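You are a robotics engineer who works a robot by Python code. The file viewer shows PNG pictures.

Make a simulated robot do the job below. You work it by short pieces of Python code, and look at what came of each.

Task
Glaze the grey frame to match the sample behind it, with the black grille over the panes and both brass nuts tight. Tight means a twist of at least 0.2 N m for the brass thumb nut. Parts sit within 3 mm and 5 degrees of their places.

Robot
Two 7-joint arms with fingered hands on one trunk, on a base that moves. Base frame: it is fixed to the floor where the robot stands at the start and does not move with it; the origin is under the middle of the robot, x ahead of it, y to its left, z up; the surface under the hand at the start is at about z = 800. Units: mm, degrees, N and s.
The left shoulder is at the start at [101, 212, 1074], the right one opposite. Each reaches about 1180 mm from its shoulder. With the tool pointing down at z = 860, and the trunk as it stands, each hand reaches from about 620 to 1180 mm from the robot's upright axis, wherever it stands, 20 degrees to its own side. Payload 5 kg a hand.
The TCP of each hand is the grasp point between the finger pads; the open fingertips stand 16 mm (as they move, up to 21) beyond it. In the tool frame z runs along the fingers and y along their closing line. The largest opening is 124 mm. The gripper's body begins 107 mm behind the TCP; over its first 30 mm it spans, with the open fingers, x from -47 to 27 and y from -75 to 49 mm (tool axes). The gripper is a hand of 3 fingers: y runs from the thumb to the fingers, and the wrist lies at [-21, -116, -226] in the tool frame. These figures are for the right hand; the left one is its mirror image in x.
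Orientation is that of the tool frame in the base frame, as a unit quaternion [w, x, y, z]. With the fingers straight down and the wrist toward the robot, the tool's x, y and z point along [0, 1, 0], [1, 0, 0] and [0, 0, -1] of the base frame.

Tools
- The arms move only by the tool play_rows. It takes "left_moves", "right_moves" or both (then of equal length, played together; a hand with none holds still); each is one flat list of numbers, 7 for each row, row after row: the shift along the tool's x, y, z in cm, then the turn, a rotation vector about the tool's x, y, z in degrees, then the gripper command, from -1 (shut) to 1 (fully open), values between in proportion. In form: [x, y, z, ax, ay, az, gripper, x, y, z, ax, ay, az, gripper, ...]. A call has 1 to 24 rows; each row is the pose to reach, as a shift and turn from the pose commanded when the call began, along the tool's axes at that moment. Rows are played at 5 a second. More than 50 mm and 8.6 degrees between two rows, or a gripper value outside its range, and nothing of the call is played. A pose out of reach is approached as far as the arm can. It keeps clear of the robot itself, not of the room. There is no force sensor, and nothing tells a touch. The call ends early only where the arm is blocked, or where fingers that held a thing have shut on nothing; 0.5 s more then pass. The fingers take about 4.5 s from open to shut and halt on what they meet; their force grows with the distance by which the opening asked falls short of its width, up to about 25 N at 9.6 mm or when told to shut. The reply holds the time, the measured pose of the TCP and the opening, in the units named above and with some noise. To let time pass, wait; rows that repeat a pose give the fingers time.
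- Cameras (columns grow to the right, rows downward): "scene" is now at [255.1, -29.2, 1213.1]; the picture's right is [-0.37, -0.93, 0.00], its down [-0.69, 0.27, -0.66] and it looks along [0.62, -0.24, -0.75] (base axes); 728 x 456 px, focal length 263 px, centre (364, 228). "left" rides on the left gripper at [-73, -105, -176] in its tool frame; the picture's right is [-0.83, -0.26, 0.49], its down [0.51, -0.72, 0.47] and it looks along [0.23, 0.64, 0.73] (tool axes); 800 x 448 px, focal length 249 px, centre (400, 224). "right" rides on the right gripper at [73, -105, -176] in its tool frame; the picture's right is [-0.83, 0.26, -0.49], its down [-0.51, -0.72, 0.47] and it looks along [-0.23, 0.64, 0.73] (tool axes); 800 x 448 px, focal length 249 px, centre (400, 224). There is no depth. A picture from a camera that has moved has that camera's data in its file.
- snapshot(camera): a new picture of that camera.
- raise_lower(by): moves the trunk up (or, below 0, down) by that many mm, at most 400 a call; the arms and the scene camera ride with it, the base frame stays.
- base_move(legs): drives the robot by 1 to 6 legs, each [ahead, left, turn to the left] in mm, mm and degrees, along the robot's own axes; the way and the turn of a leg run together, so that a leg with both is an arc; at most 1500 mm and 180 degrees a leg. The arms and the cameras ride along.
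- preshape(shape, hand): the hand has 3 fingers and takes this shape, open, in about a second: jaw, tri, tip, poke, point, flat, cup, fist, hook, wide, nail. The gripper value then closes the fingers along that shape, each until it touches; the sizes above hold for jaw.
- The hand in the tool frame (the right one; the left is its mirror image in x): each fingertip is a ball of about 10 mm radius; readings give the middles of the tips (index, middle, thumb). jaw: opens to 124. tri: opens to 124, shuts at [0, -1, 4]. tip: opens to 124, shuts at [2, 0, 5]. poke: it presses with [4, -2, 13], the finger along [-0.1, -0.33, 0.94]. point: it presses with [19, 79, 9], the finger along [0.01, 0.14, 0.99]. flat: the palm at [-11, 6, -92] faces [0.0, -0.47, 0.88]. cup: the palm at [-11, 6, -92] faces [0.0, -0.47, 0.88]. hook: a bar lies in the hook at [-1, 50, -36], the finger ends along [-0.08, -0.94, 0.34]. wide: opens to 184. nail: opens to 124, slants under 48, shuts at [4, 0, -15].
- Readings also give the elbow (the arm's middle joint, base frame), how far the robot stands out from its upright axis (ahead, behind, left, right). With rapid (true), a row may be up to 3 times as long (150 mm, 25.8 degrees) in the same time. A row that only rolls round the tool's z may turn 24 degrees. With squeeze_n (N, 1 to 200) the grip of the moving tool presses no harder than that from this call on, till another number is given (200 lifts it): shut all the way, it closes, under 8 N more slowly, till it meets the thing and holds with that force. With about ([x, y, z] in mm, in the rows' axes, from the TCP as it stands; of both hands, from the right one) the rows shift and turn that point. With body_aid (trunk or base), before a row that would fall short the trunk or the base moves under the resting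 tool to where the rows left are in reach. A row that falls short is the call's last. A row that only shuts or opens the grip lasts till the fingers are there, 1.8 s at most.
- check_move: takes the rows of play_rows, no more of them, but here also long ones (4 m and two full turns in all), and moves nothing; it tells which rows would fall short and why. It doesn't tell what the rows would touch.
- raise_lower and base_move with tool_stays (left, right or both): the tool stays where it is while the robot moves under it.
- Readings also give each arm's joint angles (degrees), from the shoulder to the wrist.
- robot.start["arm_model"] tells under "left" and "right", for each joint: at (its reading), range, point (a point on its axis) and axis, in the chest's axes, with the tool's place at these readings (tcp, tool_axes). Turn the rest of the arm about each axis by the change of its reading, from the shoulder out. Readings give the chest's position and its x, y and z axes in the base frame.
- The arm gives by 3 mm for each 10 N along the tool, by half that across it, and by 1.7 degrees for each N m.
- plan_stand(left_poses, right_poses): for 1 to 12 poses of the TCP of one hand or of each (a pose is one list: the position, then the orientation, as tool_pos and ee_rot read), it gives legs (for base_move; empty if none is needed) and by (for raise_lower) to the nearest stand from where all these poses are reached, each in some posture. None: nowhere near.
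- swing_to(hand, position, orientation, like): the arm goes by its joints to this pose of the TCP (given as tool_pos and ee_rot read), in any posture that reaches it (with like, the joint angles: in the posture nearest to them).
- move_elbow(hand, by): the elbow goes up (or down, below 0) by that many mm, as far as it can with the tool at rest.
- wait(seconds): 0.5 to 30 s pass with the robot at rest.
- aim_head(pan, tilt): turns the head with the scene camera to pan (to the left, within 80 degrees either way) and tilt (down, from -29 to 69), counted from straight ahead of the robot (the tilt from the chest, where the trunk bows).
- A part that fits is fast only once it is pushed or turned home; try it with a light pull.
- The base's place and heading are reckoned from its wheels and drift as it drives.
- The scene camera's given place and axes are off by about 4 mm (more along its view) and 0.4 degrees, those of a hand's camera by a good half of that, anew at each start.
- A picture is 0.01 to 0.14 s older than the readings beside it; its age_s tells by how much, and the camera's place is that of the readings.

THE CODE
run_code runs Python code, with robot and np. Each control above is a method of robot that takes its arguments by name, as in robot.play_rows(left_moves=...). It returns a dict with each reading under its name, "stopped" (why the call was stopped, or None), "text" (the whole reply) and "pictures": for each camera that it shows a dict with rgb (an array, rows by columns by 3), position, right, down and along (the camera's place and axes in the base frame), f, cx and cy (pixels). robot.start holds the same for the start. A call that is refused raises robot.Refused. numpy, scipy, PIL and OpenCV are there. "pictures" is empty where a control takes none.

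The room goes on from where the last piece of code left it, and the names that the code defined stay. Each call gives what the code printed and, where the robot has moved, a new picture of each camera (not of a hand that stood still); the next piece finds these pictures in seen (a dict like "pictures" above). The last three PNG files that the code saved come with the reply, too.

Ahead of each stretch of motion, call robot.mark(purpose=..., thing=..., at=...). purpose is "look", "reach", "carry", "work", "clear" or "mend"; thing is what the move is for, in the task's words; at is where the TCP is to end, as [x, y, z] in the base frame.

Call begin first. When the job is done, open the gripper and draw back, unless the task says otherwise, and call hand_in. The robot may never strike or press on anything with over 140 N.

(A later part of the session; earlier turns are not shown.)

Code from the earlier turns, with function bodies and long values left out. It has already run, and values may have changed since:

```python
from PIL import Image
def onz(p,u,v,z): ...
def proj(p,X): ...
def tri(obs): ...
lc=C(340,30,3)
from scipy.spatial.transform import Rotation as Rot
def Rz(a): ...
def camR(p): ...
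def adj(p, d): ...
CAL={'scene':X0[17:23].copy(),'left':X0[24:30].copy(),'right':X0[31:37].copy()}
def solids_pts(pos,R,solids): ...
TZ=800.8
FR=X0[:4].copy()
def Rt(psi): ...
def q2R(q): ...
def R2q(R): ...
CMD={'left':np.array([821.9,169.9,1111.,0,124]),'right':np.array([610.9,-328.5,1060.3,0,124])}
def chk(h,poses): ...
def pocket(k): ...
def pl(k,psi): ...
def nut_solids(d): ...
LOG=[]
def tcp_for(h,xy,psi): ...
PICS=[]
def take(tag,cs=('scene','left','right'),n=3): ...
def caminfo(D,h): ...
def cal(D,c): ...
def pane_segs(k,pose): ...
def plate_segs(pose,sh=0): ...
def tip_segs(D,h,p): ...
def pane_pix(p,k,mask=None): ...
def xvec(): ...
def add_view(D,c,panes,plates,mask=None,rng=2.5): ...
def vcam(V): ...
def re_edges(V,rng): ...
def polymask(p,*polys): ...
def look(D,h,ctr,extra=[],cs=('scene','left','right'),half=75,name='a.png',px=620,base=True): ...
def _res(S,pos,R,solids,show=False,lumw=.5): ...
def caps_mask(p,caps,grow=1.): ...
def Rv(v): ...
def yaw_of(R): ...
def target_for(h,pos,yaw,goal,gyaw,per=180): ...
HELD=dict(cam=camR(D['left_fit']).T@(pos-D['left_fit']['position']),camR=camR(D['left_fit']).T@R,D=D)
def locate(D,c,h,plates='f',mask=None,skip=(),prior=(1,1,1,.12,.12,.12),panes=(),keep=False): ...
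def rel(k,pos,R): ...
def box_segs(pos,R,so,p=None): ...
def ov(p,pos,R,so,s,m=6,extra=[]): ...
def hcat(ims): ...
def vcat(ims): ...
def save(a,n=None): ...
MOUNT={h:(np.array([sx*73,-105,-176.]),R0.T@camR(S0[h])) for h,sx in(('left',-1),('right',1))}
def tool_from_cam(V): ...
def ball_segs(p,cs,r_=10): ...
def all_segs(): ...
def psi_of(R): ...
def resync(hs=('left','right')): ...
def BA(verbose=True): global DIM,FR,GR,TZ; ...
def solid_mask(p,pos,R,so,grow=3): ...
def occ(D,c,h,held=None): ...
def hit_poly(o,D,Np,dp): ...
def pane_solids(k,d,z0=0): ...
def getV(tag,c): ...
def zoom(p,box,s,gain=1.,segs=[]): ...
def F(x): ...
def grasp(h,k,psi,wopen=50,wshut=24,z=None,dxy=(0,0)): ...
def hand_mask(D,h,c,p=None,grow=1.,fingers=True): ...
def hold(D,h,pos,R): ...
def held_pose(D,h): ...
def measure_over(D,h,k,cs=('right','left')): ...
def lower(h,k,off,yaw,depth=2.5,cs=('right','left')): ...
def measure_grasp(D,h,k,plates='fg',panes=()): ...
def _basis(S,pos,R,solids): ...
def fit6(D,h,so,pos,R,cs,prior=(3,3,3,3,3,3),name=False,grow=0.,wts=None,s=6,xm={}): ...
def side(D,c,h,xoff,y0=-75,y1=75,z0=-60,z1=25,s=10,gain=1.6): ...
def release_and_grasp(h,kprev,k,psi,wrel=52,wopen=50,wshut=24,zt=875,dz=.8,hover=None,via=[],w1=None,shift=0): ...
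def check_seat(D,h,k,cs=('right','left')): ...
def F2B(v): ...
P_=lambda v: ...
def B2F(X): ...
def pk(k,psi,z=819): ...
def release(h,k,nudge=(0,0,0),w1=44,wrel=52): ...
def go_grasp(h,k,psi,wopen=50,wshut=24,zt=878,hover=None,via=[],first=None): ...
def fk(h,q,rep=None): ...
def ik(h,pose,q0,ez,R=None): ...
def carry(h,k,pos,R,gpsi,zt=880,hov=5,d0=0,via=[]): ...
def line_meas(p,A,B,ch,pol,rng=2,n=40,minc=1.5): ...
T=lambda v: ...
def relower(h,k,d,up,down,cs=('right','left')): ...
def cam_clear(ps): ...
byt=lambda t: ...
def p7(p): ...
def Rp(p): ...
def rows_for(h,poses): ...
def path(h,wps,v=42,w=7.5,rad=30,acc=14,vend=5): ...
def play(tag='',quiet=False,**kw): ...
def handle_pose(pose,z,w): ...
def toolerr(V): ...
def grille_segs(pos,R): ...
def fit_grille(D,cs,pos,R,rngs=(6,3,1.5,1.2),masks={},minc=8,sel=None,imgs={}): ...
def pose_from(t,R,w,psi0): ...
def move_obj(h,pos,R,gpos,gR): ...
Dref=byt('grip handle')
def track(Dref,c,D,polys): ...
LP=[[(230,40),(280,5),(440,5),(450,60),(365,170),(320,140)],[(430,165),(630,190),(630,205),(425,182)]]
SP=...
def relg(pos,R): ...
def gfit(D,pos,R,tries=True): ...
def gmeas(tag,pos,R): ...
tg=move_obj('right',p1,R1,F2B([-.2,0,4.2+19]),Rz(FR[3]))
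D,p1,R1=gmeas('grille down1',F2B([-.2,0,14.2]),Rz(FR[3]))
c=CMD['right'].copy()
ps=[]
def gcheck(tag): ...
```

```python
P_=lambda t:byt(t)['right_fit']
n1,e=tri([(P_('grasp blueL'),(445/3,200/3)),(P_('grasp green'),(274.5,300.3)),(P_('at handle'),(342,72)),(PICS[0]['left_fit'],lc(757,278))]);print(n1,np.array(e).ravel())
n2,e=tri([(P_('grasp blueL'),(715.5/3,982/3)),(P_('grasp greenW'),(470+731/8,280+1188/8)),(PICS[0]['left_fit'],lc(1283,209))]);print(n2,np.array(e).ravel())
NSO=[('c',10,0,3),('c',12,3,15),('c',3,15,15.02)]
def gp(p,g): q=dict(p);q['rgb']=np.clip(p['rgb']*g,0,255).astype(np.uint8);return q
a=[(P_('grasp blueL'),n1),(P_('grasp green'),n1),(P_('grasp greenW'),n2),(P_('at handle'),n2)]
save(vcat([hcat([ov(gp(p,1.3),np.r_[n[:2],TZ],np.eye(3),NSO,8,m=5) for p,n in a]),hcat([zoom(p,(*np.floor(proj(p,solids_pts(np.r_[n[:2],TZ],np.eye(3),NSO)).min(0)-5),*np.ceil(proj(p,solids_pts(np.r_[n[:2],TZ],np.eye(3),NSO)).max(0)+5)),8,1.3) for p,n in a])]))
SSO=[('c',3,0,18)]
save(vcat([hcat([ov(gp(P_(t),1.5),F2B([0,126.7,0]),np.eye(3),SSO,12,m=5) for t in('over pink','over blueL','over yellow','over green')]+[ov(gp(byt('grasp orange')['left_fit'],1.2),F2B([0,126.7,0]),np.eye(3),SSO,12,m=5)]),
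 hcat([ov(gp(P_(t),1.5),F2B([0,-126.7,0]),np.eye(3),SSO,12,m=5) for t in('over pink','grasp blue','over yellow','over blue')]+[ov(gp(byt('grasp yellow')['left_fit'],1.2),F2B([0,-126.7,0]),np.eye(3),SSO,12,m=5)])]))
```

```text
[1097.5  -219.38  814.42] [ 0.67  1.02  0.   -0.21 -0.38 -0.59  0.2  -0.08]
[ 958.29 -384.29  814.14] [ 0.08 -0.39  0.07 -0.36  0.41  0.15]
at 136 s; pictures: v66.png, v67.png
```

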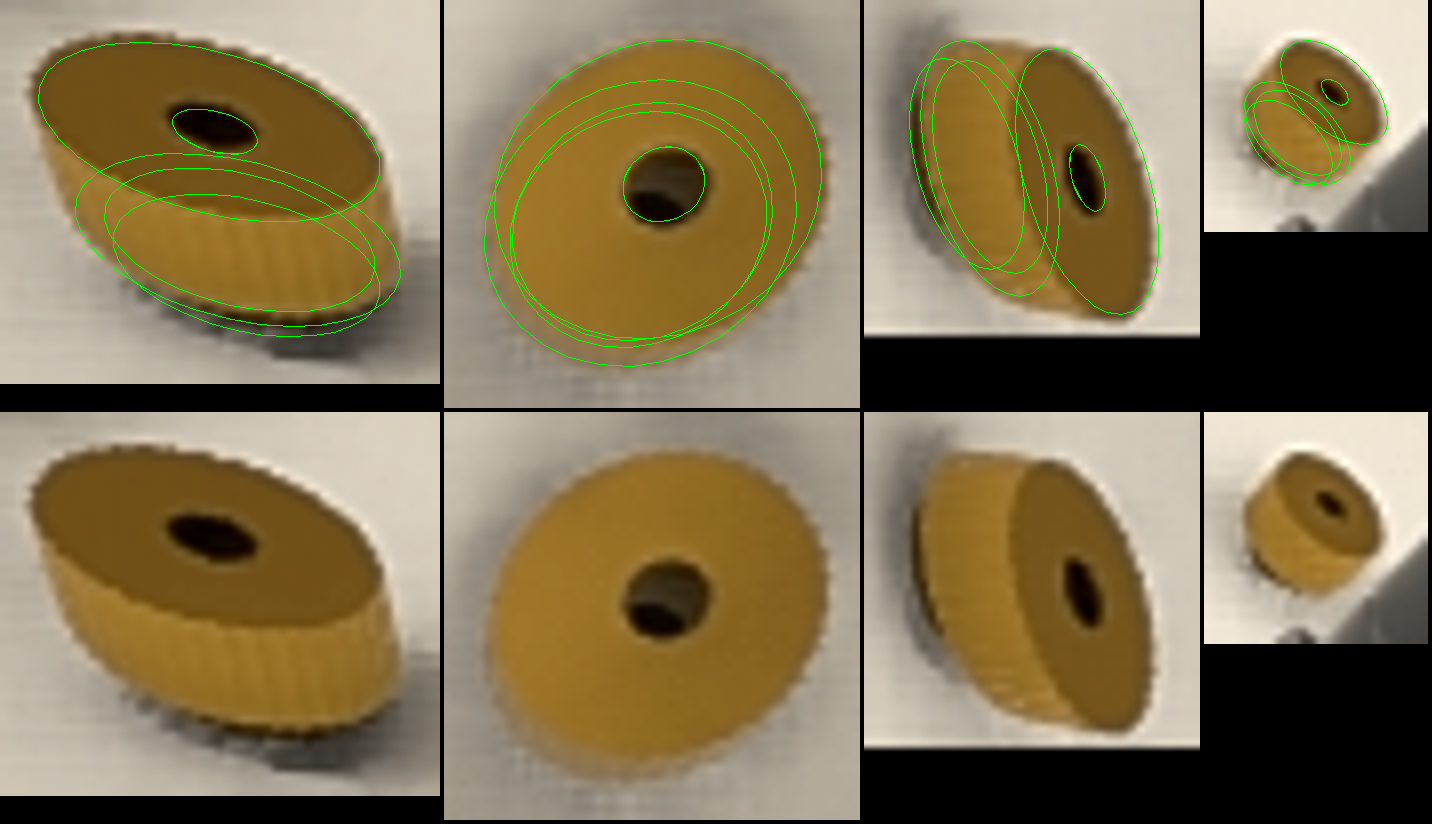

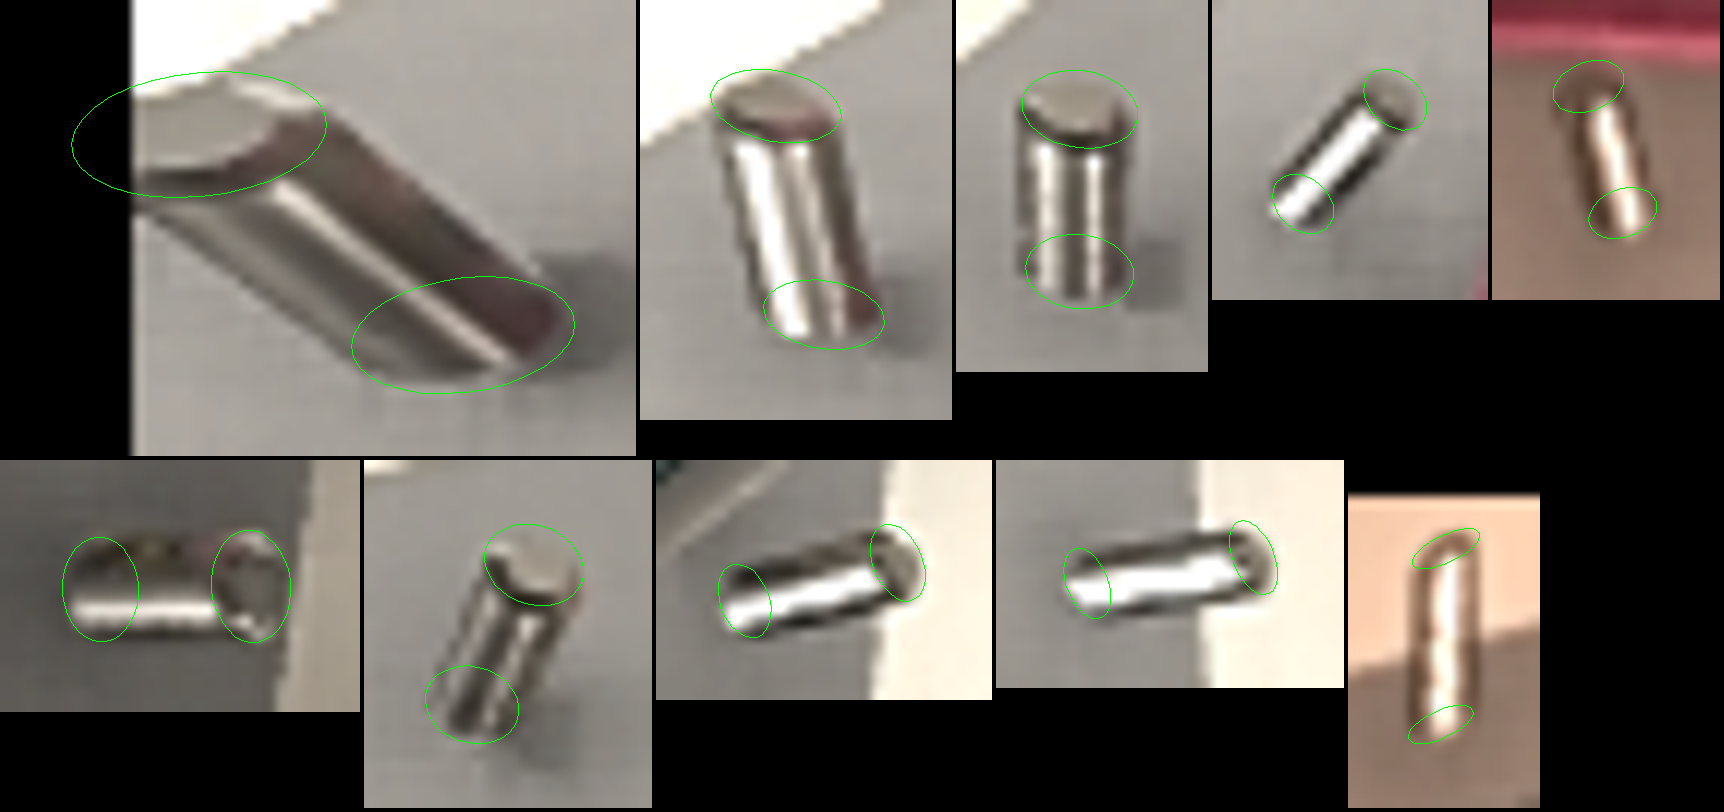

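```python
NPIT=-3.;NOFF=np.array([-3.7,1.,4.])
def nut_pose(ctr,psi,w,off=None,tilt=(NPIT,0)):
    R=Rp([0,0,0,psi,0,*tilt]);return np.r_[np.array(ctr)-R@(NOFF if off is None else off),psi,w,tilt]
def chk(h,poses):
    try: return robot.check_move(**{h+'_moves':rows_for(h,[list(p)+[50] if len(p)==4 else p for p in poses])})['text'].split('\n')[0]
    except robot.Refused as e: return 'REFUSED '+str(e)
for sy in(127,-127):
    ctr=F2B([0,sy,30]);pre=[nut_pose([958,-384,812],-5,30)]
    print(sy,'+',chk('right',pre+[nut_pose(ctr,a,30) for a in range(40,81,5)])[:150])
    print(sy,'-',chk('right',pre+[nut_pose(ctr,a,30) for a in[50,20,-10]+list(range(-40,-131,-10))])[:150])
print(chk('right',[nut_pose([1097.5,-219.4,812],-10,30)]))
```

```text
127 + right hand would fall short: row 8, 9, 10 (row 8: joint 7 at its end (1 is at the shoulder); short by 0.0 mm and 5.0 degrees; another posture of the a
127 - right hand would fall short: row 9, 10, 11, 12, 13, 14 (row 9: joint 2, 6 at its end (1 is at the shoulder); short by 2.0 mm and 5.0 degrees; no clear
-127 + right hand would fall short: row 7, 8, 9, 10 (row 7: joint 7 at its end (1 is at the shoulder); short by 0.0 mm and 4.0 degrees; another posture of th
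-127 - every row is in reach
every row is in reach
at 136 s; pictures: scene
```

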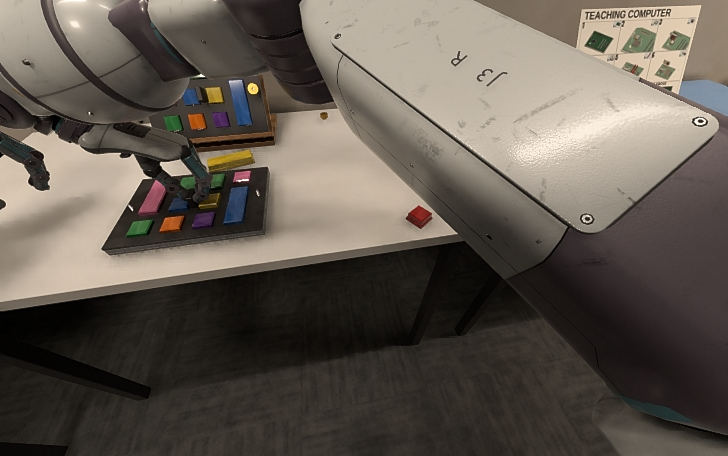

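```python
print(CMD)
print(LOG[-1]['rep'].keys())
print(LOG[-1]['rep']['text'])
D=take('pre_rel')
for c in('scene','left','right'): save(np.array(Image.fromarray(D[c]['rgb']).resize((D[c]['rgb'].shape[1]*2,D[c]['rgb'].shape[0]*2),Image.LANCZOS)))
```

```text
{'left': array([850.8, 440.3, 881.7, -50. ,  44. ,   0. ,   0. ]), 'right': array([ 777.5 ,  149.35,  846.  , -102.04,    0.  ,   -2.85,   -0.25])}
dict_keys(['stopped', 'text', 'time_s', 'left_tool_pos', 'left_ee_rot', 'left_grip_width', 'left_shape', 'left_fingertips', 'left_joint angles', 'left_elbow', 'right_tool_pos', 'right_ee_rot', 'right_grip_width', 'right_shape', 'right_fingertips', 'right_joint angles', 'right_elbow', "right joints allow a turn about the tool's z of", 'trunk travel left (down, up)', 'robot x, y, heading', 'stands out', 'chest position', 'chest axes', 'head pan, tilt', 'pictures'])
time_s: 136.4
left_tool_pos: [851.7, 439.2, 882.3]
left_ee_rot: [-0.001, 0.94, 0.342, 0.0]
left_grip_width: 43.1
left_shape: jaw
left_fingertips: [[-7.9, 31.0, 5.5], [15.3, 32.0, 5.3], [0.2, -32.8, 3.6]]
left_joint angles: [98.1, 53.6, -37.0, 76.9, 87.8, -83.4, -36.3]
left_elbow: [380.4, 585.4, 949.2]
right_tool_pos: [778.5, 148.3, 848.9]
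right_ee_rot: [0.026, 0.994, -0.105, -0.003]
right_grip_width: 7.9
right_shape: jaw
right_fingertips: [[7.1, 12.4, 4.5], [-14.7, 13.2, 4.3], [0.3, -16.5, 3.8]]
right_joint angles: [139.9, -10.5, -113.1, 58.1, -75.6, 114.7, -16.1]
right_elbow: [557.7, -92.6, 1159.6]
right joints allow a turn about the tool's z of: [200.0, -160.0]
trunk travel left (down, up): [-259.0, 305.0]
robot x, y, heading: [-0.6, 1.5, -0.1]
stands out: [922.0, 299.0, 681.0, 288.0]
chest position: [86.3, -1.1, 1081.3]
chest axes: [[0.7989, 0.0, -0.6015], [0.0, 1.0, 0.0], [0.6015, -0.0001, 0.7989]]
head pan, tilt: [-21.6, 48.3]
at 136 s; pictures: v68.png, v69.png, v70.png
```

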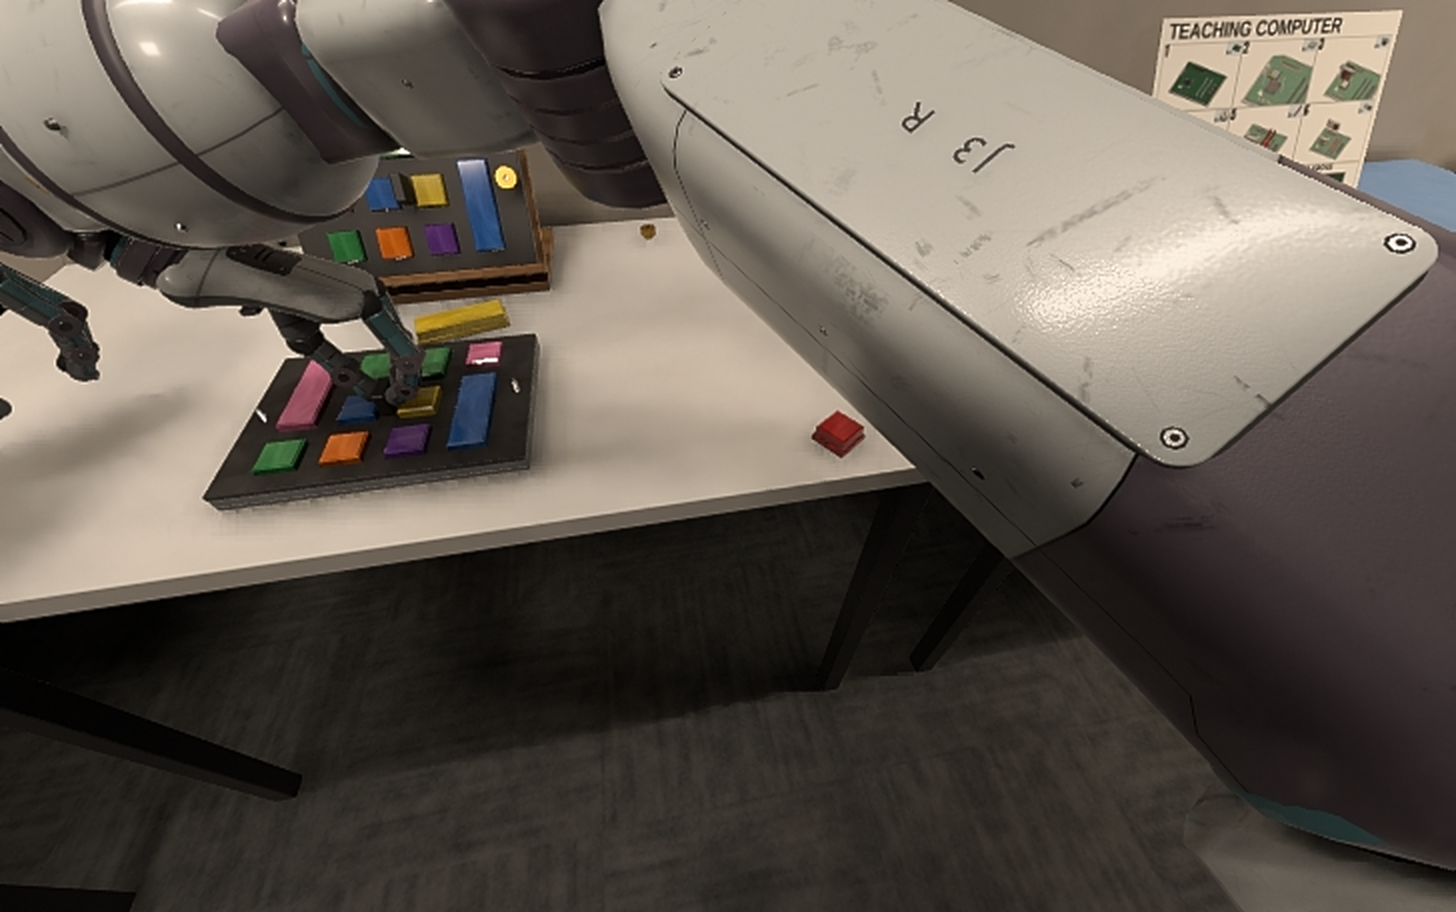

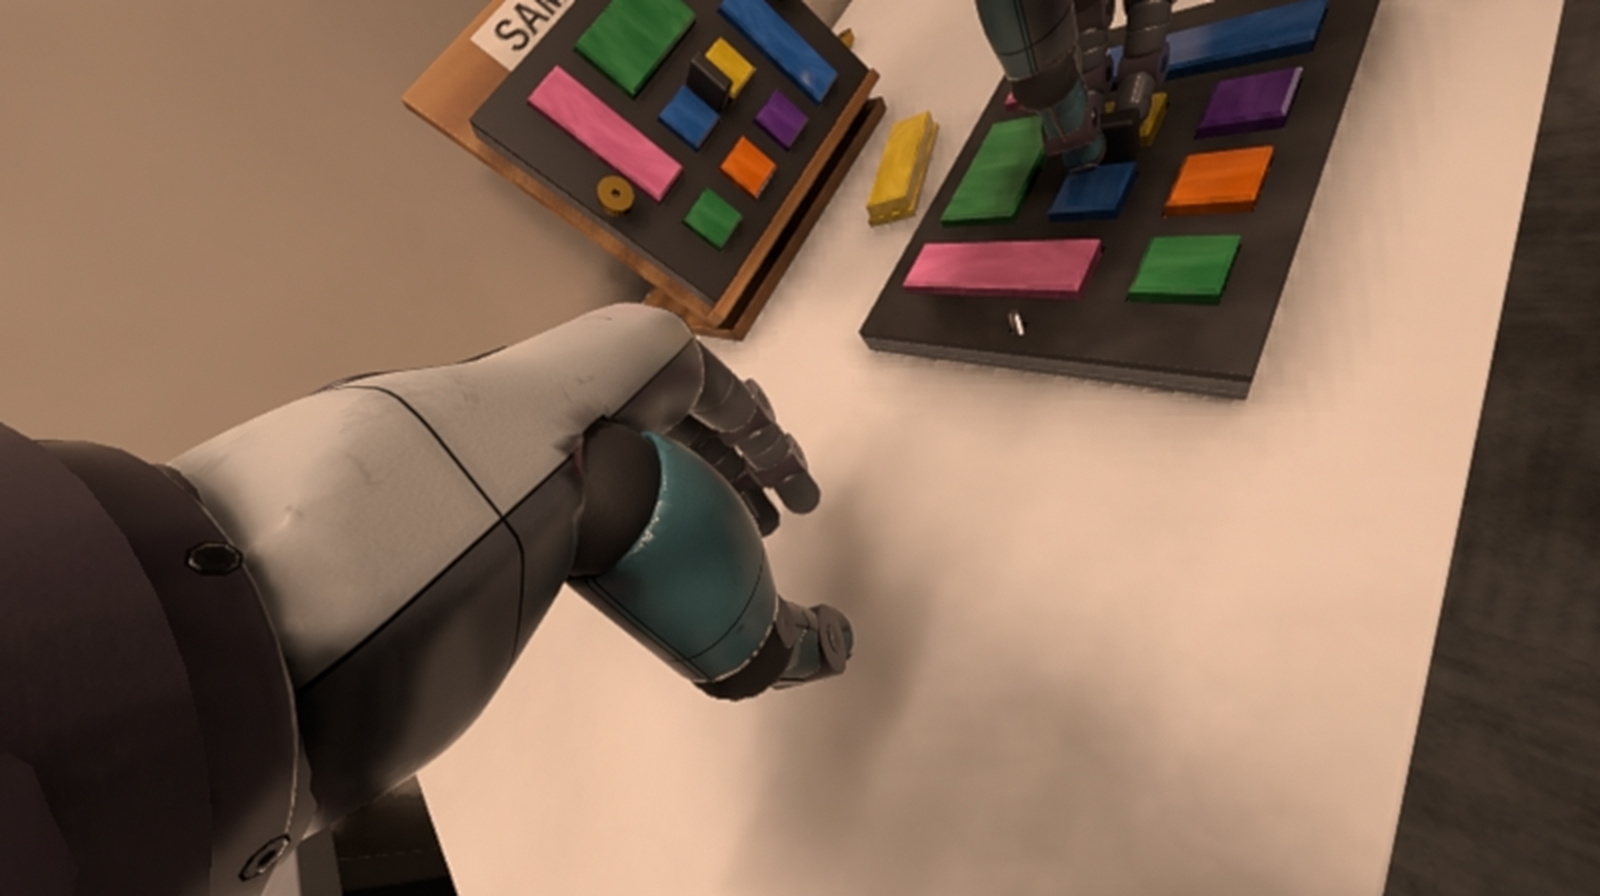

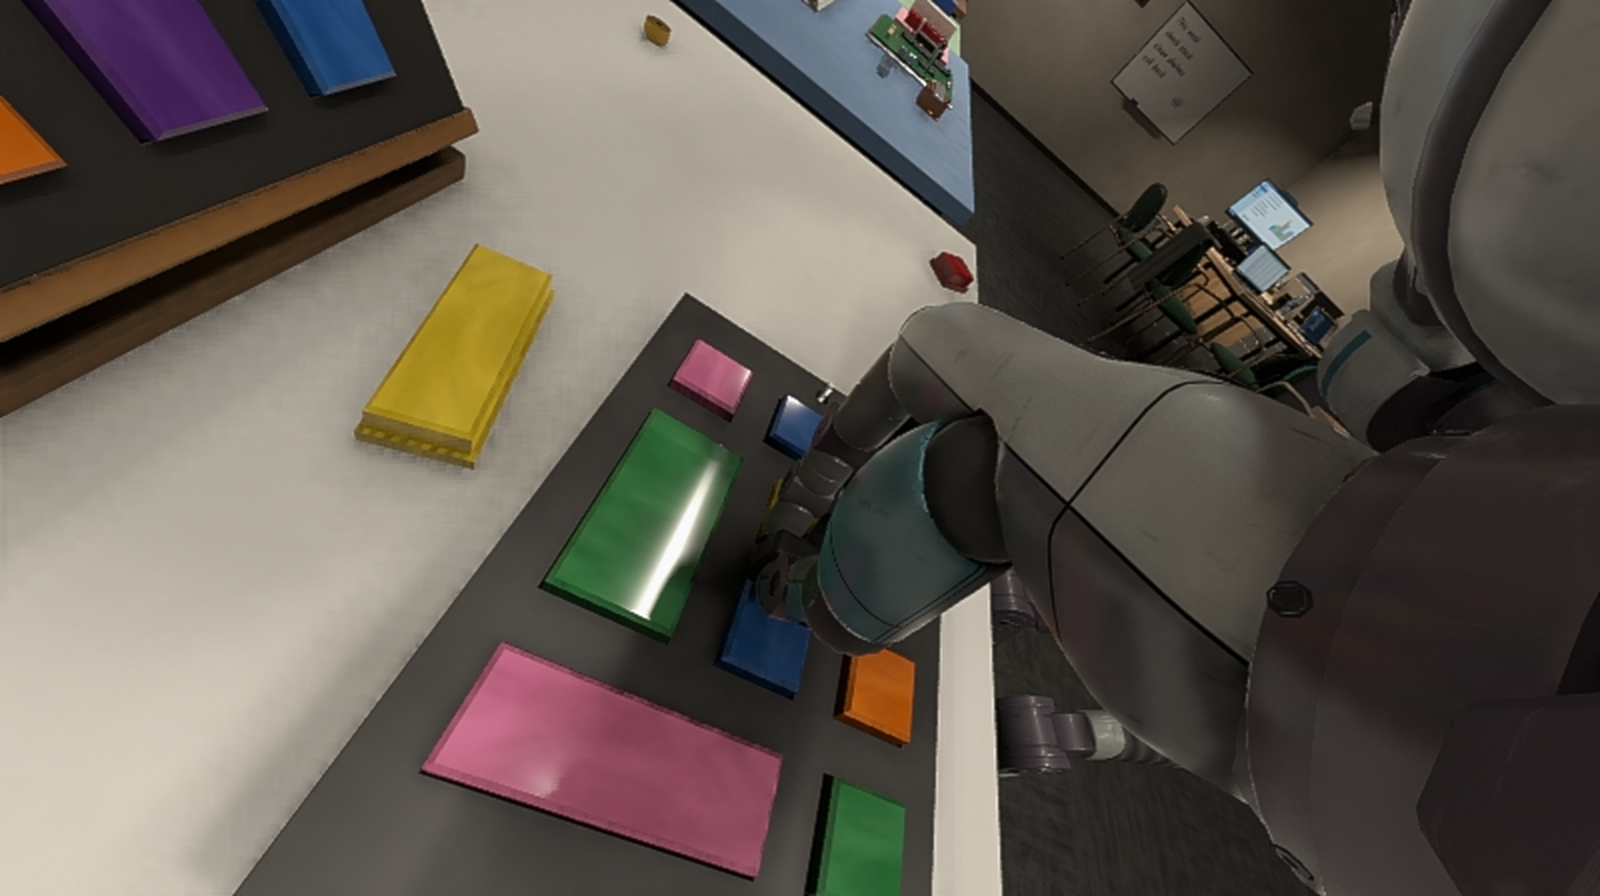

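```python
c0=CMD['right'].copy()
a=c0.copy();a[2]+=1.5
b=a.copy();b[4]=36
hv=nut_pose([n2[0],n2[1],TZ+12+32],-5,44)
print(hv,n1,n2)
sv=CMD['right'].copy();CMD['right']=b.copy()
up=b.copy();up[2]=915;up[5:]=0
mid=np.r_[hv[:2]+(up[:2]-hv[:2])*.12,905,-12,44,-3,0]
ps=path('right',[up,mid,hv],rad=35)
CMD['right']=sv
print(len(ps),cam_clear(ps))
for p in ps: print(p,B2F(p[:3]))
print(chk('right',[a,b]+ps[:22]))
```

```text
[ 957.41 -380.5   847.56   -5.     44.     -3.      0.  ] [1097.5  -219.38  814.42] [ 958.29 -384.29  814.14]
19 [219.52 130.35 131.55 143.29]
[ 777.5   149.35  855.42 -102.04   36.     -2.51   -0.22] [-0.75 -0.97 39.26]
[ 777.5   149.35  877.22 -102.04   36.     -1.59   -0.14] [-0.75 -0.97 61.06]
[781.44 137.73 909.02 -99.8   36.2   -0.32  -0.02] [  5.3  -11.65  92.85]
[794.29  99.89 913.94 -92.49  36.85  -0.32   0.  ] [ 24.98 -46.43  97.77]
[807.35  61.43 913.11 -85.06  37.51  -0.57   0.  ] [ 44.99 -81.78  96.95]
[820.41  22.96 912.29 -77.64  38.17  -0.81   0.  ] [  65.   -117.13   96.12]
[833.47 -15.5  911.46 -70.21  38.83  -1.06   0.  ] [  85.   -152.48   95.3 ]
[846.53 -53.96 910.64 -62.78  39.49  -1.31   0.  ] [ 105.01 -187.83   94.47]
[859.59 -92.42 909.81 -55.35  40.15  -1.56   0.  ] [ 125.02 -223.18   93.65]
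[ 872.65 -130.89  908.99  -47.92   40.81   -1.8     0.  ] [ 145.03 -258.53   92.82]
[ 885.71 -169.35  908.16  -40.5    41.47   -2.05    0.  ] [ 165.04 -293.88   92.  ]
[ 898.77 -207.81  907.34  -33.07   42.13   -2.3     0.  ] [ 185.04 -329.23   91.17]
[ 911.83 -246.27  906.52  -25.64   42.79   -2.55    0.  ] [ 205.05 -364.58   90.35]
[ 924.89 -284.74  905.68  -18.21   43.45   -2.79    0.  ] [ 225.06 -399.93   89.52]
[ 937.78 -322.68  895.95  -11.73   43.93   -2.97    0.  ] [ 244.8  -434.81   79.79]
[ 946.66 -348.84  876.16   -8.49   44.     -3.      0.  ] [ 258.4  -458.84   59.99]
[ 952.61 -366.38  860.31   -6.55   44.     -3.      0.  ] [ 267.53 -474.96   44.15]
[ 956.2  -376.93  850.78   -5.39   44.     -3.      0.  ] [ 273.02 -484.66   34.62]
[ 957.41 -380.5   847.56   -5.     44.     -3.      0.  ] [ 274.87 -487.94   31.4 ]
every row is in reach
at 136 s; pictures: scene
```

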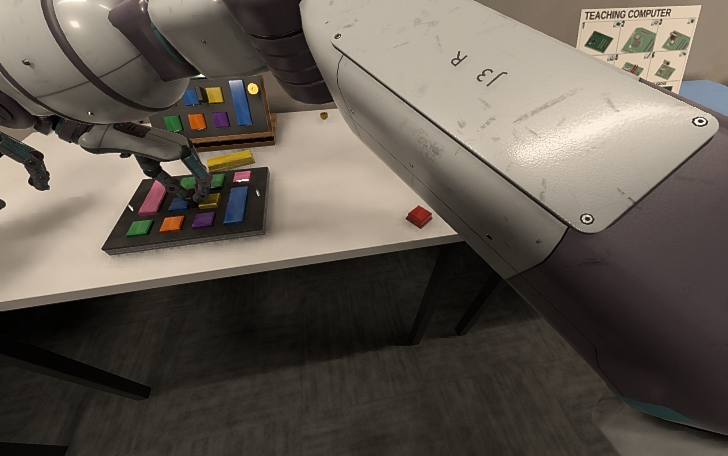

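```python
robot.mark(purpose='clear',thing='black grille',at=[float(v) for v in up[:3]])
play('g_rel',right=[a,b]+ps[:2],squeeze_n=14)
robot.mark(purpose='reach',thing='brass nut',at=[float(hv[0]),float(hv[1]),float(hv[2]-32)])
play('n2_hover',right=ps[2:])
D=take('n2_hover')
```

```text
51 g_rel right t 138.8 cmd [ 777.5   149.35  877.22 -102.04   36.     -1.59   -0.14] err [-0.3   0.25  0.38] [-0.12  0.28 -0.02] w 38.7 [[7.7, 28.0, 5.5], [-15.3, 27.5, 3.7], [0.2, -29.1, 3.6]] [141.8, -9.5, -111.4, 58.9, -74.7, 115.7, -16.5]
52 n2_hover right t 142.5 cmd [ 957.41 -380.5   847.56   -5.     44.     -3.      0.  ] err [-0.81 -0.1   2.54] [ 0.15  0.23 -0.35] w 44.3 [[9.2, 31.6, 4.6], [-14.4, 31.3, 5.3], [0.1, -32.3, 2.2]] [143.5, 49.8, -116.5, 80.6, -105.0, 46.9, -134.2]
at 143 s; pictures: scene, right
```

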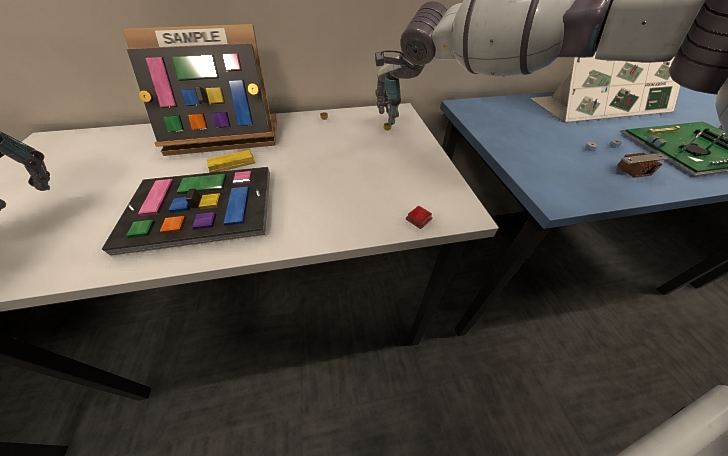

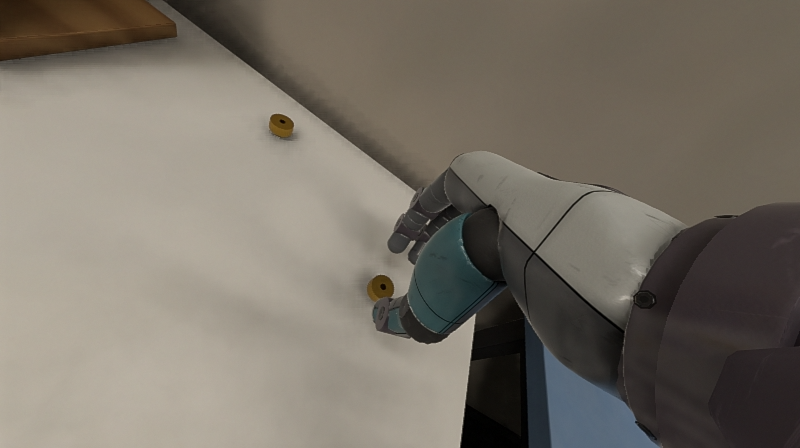

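```python
NSO=[('c',9.5,0,4),('c',12,4,15),('c',3.1,15,15.02)]
p=cal(D,'right');ps_=cal(D,'scene')
print(p['position'],CMD['right'][:3]+Rp(CMD['right'])@MOUNT['right'][0])
N2=np.r_[n2[:2],TZ];N1=np.r_[n1[:2],TZ]
save(hcat([ov(gp(p,1.5),N2,np.eye(3),NSO,12,14),ov(gp(p,1.5),N1,np.eye(3),NSO,12,14),ov(gp(ps_,1.3),N2,np.eye(3),NSO,18,14)]))
q2,R2_=fit6(D,'right',NSO,N2,np.eye(3),['right'],prior=(3,3,.01,.01,.01,.01),name=True)
q1,R1_=fit6(D,'right',NSO,N1,np.eye(3),['right'],prior=(3,3,.01,.01,.01,.01),name=True)
print(q2,q1)
```

```text
[ 850.07 -298.9  1022.3 ] [ 850.14 -297.83 1017.82]
fit6 ['right'] [ 0.81  0.76  0.   -0.   -0.    0.  ] 2.88
fit6 ['right'] [ 0.44  1.35  0.   -0.   -0.    0.  ] 4.06
[ 959.1  -383.53  799.62] [1097.94 -218.03  799.62]
at 143 s; pictures: v71.png, f72.png, f73.png
```

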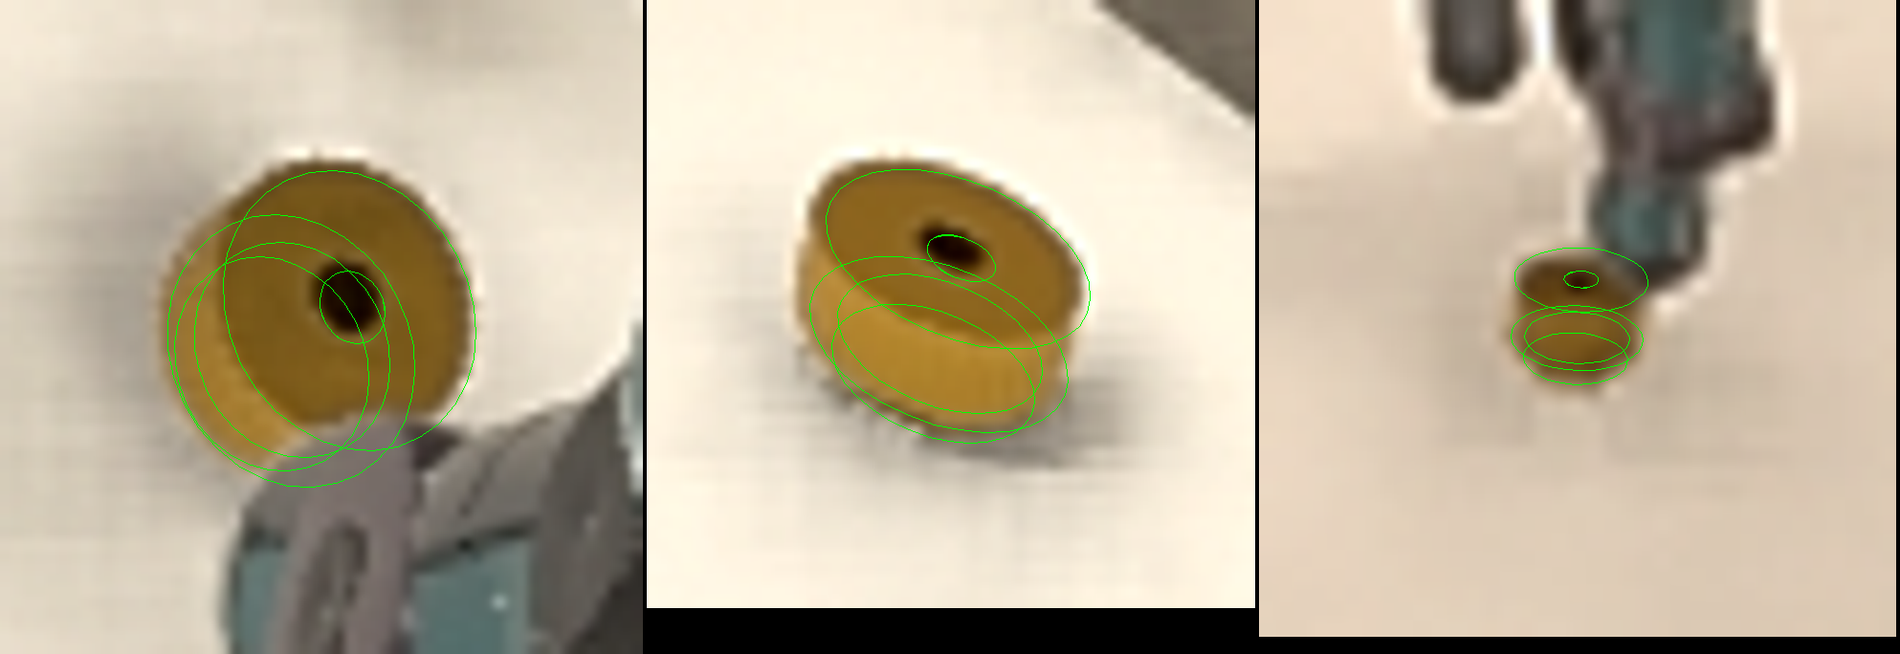

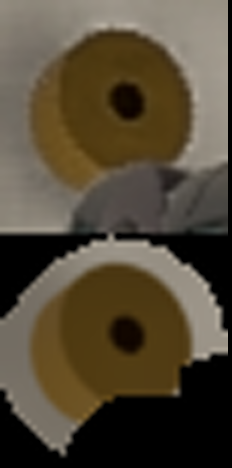

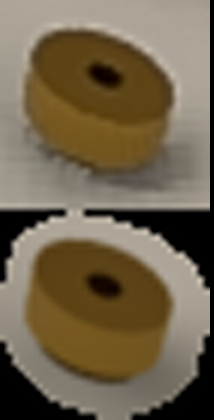

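```python
print(CAL,MOUNT['right'])
def rd(h='right',n=12):
    T=[];Rs=[]
    for i in range(n):
        r_=robot.snapshot(camera=h);p=r_['pictures'][h]
        R2=camR(p)@MOUNT[h][1].T
        T.append(p['position']-R2@MOUNT[h][0]-CMD[h][:3]);Rs.append(np.degrees(Rot.from_matrix(R2@Rp(CMD[h]).T).as_rotvec()))
    return np.array(T),np.array(Rs),r_
T_,Rs_,r_=rd();print(T_,Rs_);print(r_['text'])
for d in PICS[-25:]:
    p=d['right'];R2=camR(p)@MOUNT['right'][1].T;c=d['cmd']['right']
    print(d['tag'],c[:4],p['position']-R2@MOUNT['right'][0]-c[:3],np.degrees(Rot.from_matrix(R2@Rp(c).T).as_rotvec()), toolerr(d['right_V']) if 'right_V' in d else '')
```

```text
{'scene': array([-1.85, -0.07,  1.11,  0.1 ,  0.12, -0.27]), 'left': array([ 0.19, -0.56,  3.71,  0.2 , -0.11,  0.02]), 'right': array([ 1.82, -0.68, -2.19, -0.15,  0.11, -0.26])} (array([  73., -105., -176.]), array([[-0.83, -0.51, -0.23],
       [ 0.26, -0.72,  0.64],
       [-0.49,  0.47,  0.73]]))
[[-0.24 -0.83  1.35]
 [-0.24 -0.83  1.35]
 [-0.24 -0.83  1.35]
 [-0.24 -0.83  1.35]
 [-0.24 -0.83  1.35]
 [-0.24 -0.83  1.35]
 [-0.24 -0.83  1.35]
 [-0.24 -0.83  1.35]
 [-0.24 -0.83  1.35]
 [-0.24 -0.83  1.35]
 [-0.24 -0.83  1.35]
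 [-0.24 -0.83  1.35]] [[-0.04  0.21 -0.13]
 [-0.04  0.21 -0.13]
 [-0.04  0.21 -0.13]
 [-0.04  0.21 -0.13]
 [-0.04  0.21 -0.13]
 [-0.04  0.21 -0.13]
 [-0.04  0.21 -0.13]
 [-0.04  0.21 -0.13]
 [-0.04  0.21 -0.13]
 [-0.04  0.21 -0.13]
 [-0.04  0.21 -0.13]
 [-0.04  0.21 -0.13]]
taken
released pink [828.1   54.94 858.59 -12.95] [ 1.31 -2.36  1.07] [ 0.16 -0.02  0.31] [ 0.88 -1.77 -0.17  0.18 -0.    0.22]
grasp green [1044.81 -298.51  819.8   -71.18] [-0.76 -1.54 -0.55] [-0.15 -0.12 -0.09] [-0.96 -1.24 -1.1  -0.1  -0.1  -0.2 ]
over green [730.64 250.75 841.82  -9.86] [ 1.64  1.67 -1.06] [-0.29  0.12 -0.13] [ 1.29  1.56 -1.96 -0.21  0.1  -0.23]
in green [730.63 248.56 833.72  -9.86] [-0.03 -0.32  1.76] [-0.25 -0.18  0.01] [ 0.61  0.83  1.28 -0.19 -0.16 -0.08]
in2 green [731.12 249.49 833.52  -9.86] [ 0.56 -0.51  2.27] [-0.3  -0.14 -0.18] [ 0.51  0.28  1.28 -0.25 -0.08 -0.15]
in2 green [731.3  250.47 833.52  -9.86] [-0.47 -0.59  1.25] [-0.36 -0.12 -0.31] [ 0.31  0.03  0.65 -0.3  -0.15 -0.23]
in2 green b [731.3  250.47 833.52  -9.86] [-0.47 -0.59  1.25] [-0.36 -0.12 -0.31] [ 0.31  0.03  0.65 -0.3  -0.14 -0.23]
in2 green [732.14 250.31 832.92  -9.86] [-0.63 -0.61  1.69] [-0.39 -0.18 -0.31] [ 0.12 -0.01  1.16 -0.32 -0.16 -0.25]
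released green [731.94 250.35 859.42  -9.86] [ 0.66 -0.05  2.81] [-0.2   0.05 -0.24] [ 1.44  0.15  1.04 -0.13  0.06 -0.22]
grasp orange [1108.2  -153.89  820.2   -17.6 ] [ 1.4  -1.2   0.21] [0.07 0.04 0.3 ] [ 1.4  -1.2   0.21  0.07  0.04  0.3 ]
over orange [718.95 194.21 841.6  -11.12] [ 0.21 -0.87  0.94] [0.07 0.1  0.14] [ 0.05 -0.34 -0.37  0.16  0.15  0.08]
in orange [720.26 195.18 833.9  -11.12] [ 0.04 -0.31  1.25] [-0.02 -0.01  0.01] [ 0.13 -0.15  0.31  0.06 -0.02  0.05]
released orange [720.26 195.18 859.9  -11.12] [-1.16  1.01 -0.57] [0.07 0.17 0.1 ] [ 0.21  0.95 -1.73  0.16  0.15  0.04]
at handle [ 771.8  -338.69  845.57  -10.56] [ 0.16 -0.27  1.24] [-0.   -0.04 -0.03] [-1.08 -1.23 -0.34  0.05  0.06 -0.14]
grip handle [ 773.09 -335.92  829.27  -10.56] [0.44 0.74 1.17] [ 0.05  0.02 -0.19] [ 0.22  0.58 -0.08  0.15  0.02 -0.14]
lift grille [ 773.09 -335.92  874.27  -10.56] [1.39 0.56 0.85] [-0.01 -0.03 -0.19] 
grille over [ 778.28  149.32  870.54 -101.01] [0.21 0.62 0.7 ] [0.12 0.2  0.08] 
grille over [ 778.28  149.32  870.54 -101.01] [0.21 0.62 0.7 ] [0.12 0.2  0.08] 
grille square [ 776.03  148.66  867.81 -103.42] [-0.92 -2.5  -1.02] [-0.09 -0.06  0.08] 
grille square b [ 776.03  148.66  867.81 -103.42] [-0.92 -2.5  -1.02] [-0.09 -0.06  0.08] 
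grille square2 [ 777.59  149.84  866.   -102.04] [-0.48 -1.92 -0.33] [-0.14 -0.13  0.15] 
grille down1 [ 777.5   149.35  856.8  -102.04] [-0.7  -0.34  0.74] [-0.19 -0.14  0.01] 
grille down2 [ 777.5   149.35  846.   -102.04] [ 0.43 -2.29  3.61] [-0.14 -0.04  0.13] 
pre_rel [ 777.5   149.35  846.   -102.04] [ 0.43 -2.29  3.61] [-0.14 -0.04  0.13] 
n2_hover [ 957.41 -380.5   847.56   -5.  ] [-0.24 -0.83  1.35] [-0.04  0.21 -0.13]
at 143 s; pictures: none, as the robot has not moved
```

```python
N2c=np.array([959.05,-382.6])
g=nut_pose([*N2c,TZ+11.3],-5,40)
m_=g.copy();m_[2]+=16;m_[4]=42
ps=path('right',[m_,g],rad=8)
gc=g.copy();gc[4]=0
play('n2_down',right=ps+[gc],squeeze_n=12)
D=take('n2_grip')
p=cal(D,'right');ps_=cal(D,'scene')
save(hcat([ov(gp(p,1.8),q2,np.eye(3),NSO,12,20),ov(gp(ps_,1.5),q2,np.eye(3),NSO,18,14)]))
```

```text
53 n2_down right t 145.5 cmd [ 958.17 -378.81  814.86   -5.      0.     -3.      0.  ] err [0.33 0.11 1.74] [-0.01  0.24 -0.35] w 15.9 [[8.9, 15.1, 6.0], [-16.7, 16.6, 5.1], [0.4, -20.2, 2.6]] [140.9, 49.4, -116.6, 80.3, -107.3, 45.0, -132.3]
at 146 s; pictures: scene, right, v74.png
```

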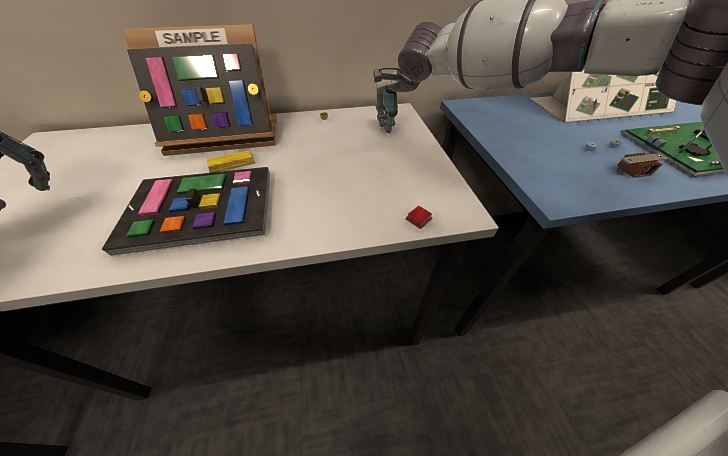

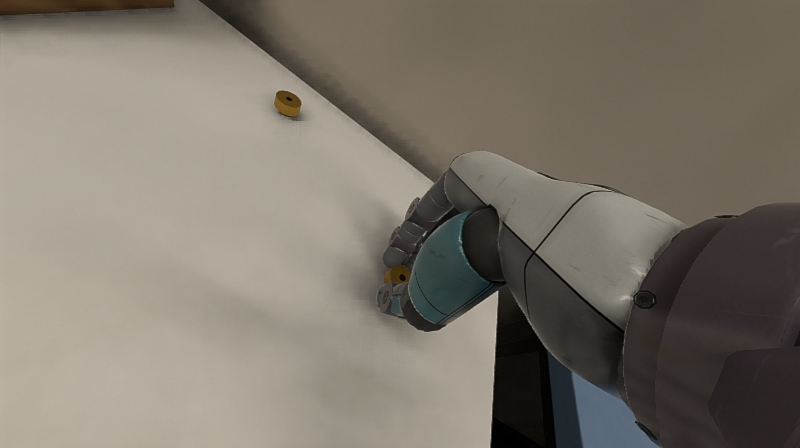

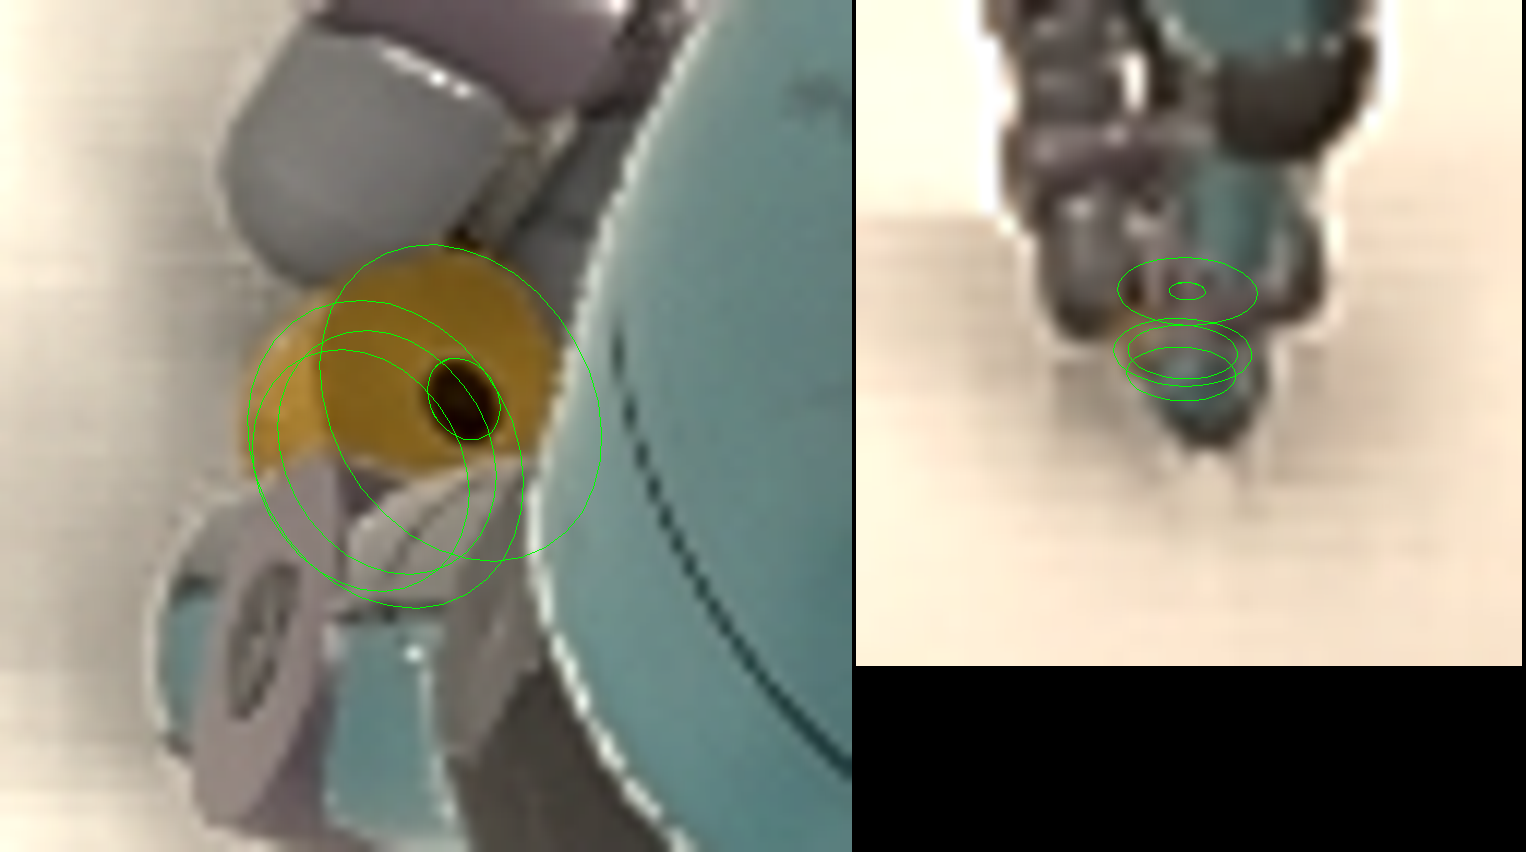

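```python
Dg=D
def brass_mask(p,box):
    a=p['rgb'].astype(float);M=(a[...,0]>a[...,2]*1.7+4)&(a[...,0]>a[...,1])
    return M
p=cal(D,'right')
# hole centre (dark blob)
def hole_px(p,uv0,r=5):
    a=p['rgb'][...,0].astype(float);u0,v0=uv0
    for it in range(4):
        V_,U_=np.mgrid[:a.shape[0],:a.shape[1]]+.5;d=np.hypot(U_-u0,V_-v0);ring=(d>r-.8)&(d<r+.5)
        bg=np.median(a[ring]);w=np.clip(bg*.85-a,0,bg*.5)*(d<r-.5)
        u0,v0=(w*U_).sum()/w.sum(),(w*V_).sum()/w.sum()
    return np.array([u0,v0])
hp=hole_px(p,proj(p,q2+[0,0,15]));print(hp,onz(p,*hp,TZ+15))
R2=camR(D['right'])@MOUNT['right'][1].T;t2=D['right']['position']-R2@MOUNT['right'][0];print(t2-CMD['right'][:3])
print('nut top in tool',R2.T@(onz(p,*hp,TZ+15)-t2))
SL=F2B([0,127,18]);SR=F2B([0,-127,18]);print(SL,SR)
def simcam(pose,h='right'):
    R=Rp(pose);q=dict(Dg[h]);q['position']=np.array(pose[:3])+R@MOUNT[h][0];q['right'],q['down'],q['along']=(R@MOUNT[h][1]).T;return adj(q,CAL[h])
ims=[]
for dx,dz in((0,12),(0,35),(-10,18),(-15,20)):
    hv=nut_pose(SL+Rt(30)@[dx,0,0]+[0,0,dz+12],30,0);q=simcam(hv)
    ims.append(zoom(q,(345,240,425,330),5,1.8,box_segs(SL-[0,0,14],np.eye(3),[('c',3,0,14)],q)))
save(hcat(ims))
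hv=nut_pose(SL+Rt(30)@[-12,0,0]+[0,0,18+12],30,0)
c0=CMD['right'].copy();up=c0.copy();up[2]=885
mid=hv.copy();mid[:2]+=(c0[:2]-hv[:2])*.09;mid[2]=895;mid[3]=28
ps=path('right',[up,mid,hv],rad=35)
print(len(ps),cam_clear(ps))
for p_ in ps: print(p_,B2F(p_[:3]))
print(chk('right',ps[:24]))
```

```text
[402.52 277.61] [ 958.7  -383.45  814.62]
[ 0.59 -0.01  1.15]
nut top in tool [-4.62  0.29  1.41]
[802.11 274.93 834.17] [754.71  25.39 834.17]
21 [265.15  48.54  70.44  95.04]
[ 958.17 -378.81  822.78   -5.      0.     -3.      0.  ] [ 275.3  -486.14    6.62]
[ 958.17 -378.81  844.57   -5.      0.     -3.      0.  ] [ 275.3  -486.14   28.4 ]
[ 955.86 -369.06  877.55   -4.45    0.     -3.      0.  ] [ 271.22 -476.99   61.38]
[ 946.7  -330.36  885.82   -2.28    0.     -3.      0.  ] [ 254.99 -440.68   69.66]
[ 937.11 -289.89  886.51   -0.01    0.     -3.      0.  ] [ 238.03 -402.71   70.35]
[ 927.53 -249.42  887.2     2.26    0.     -3.      0.  ] [ 221.06 -364.74   71.04]
[ 917.95 -208.95  887.89    4.54    0.     -3.      0.  ] [ 204.1  -326.77   71.72]
[ 908.37 -168.48  888.58    6.81    0.     -3.      0.  ] [ 187.13 -288.8    72.41]
[ 898.78 -128.02  889.27    9.08    0.     -3.      0.  ] [ 170.16 -250.83   73.1 ]
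[889.2  -87.55 889.95  11.35   0.    -3.     0.  ] [ 153.2  -212.86   73.79]
[879.62 -47.08 890.64  13.62   0.    -3.     0.  ] [ 136.23 -174.89   74.48]
[870.03  -6.61 891.33  15.9    0.    -3.     0.  ] [ 119.27 -136.92   75.17]
[860.45  33.86 892.02  18.17   0.    -3.     0.  ] [102.3  -98.96  75.85]
[850.87  74.33 892.71  20.44   0.    -3.     0.  ] [ 85.34 -60.99  76.54]
[841.29 114.79 893.4   22.71   0.    -3.     0.  ] [ 68.37 -23.02  77.23]
[831.7  155.26 894.09  24.98   0.    -3.     0.  ] [51.41 14.95 77.92]
[822.13 195.69 893.32  27.19   0.    -3.     0.  ] [34.46 52.88 77.16]
[814.5  227.91 885.63  28.62   0.    -3.     0.  ] [20.95 83.12 69.46]
[809.33 249.74 876.16  29.4    0.    -3.     0.  ] [ 11.8  103.6   59.99]
[806.25 262.75 870.14  29.85   0.    -3.     0.  ] [  6.35 115.8   53.97]
[805.21 267.14 868.11  30.     0.    -3.     0.  ] [  4.5  119.92  51.94]
every row is in reach
at 146 s; pictures: scene, v75.png
```

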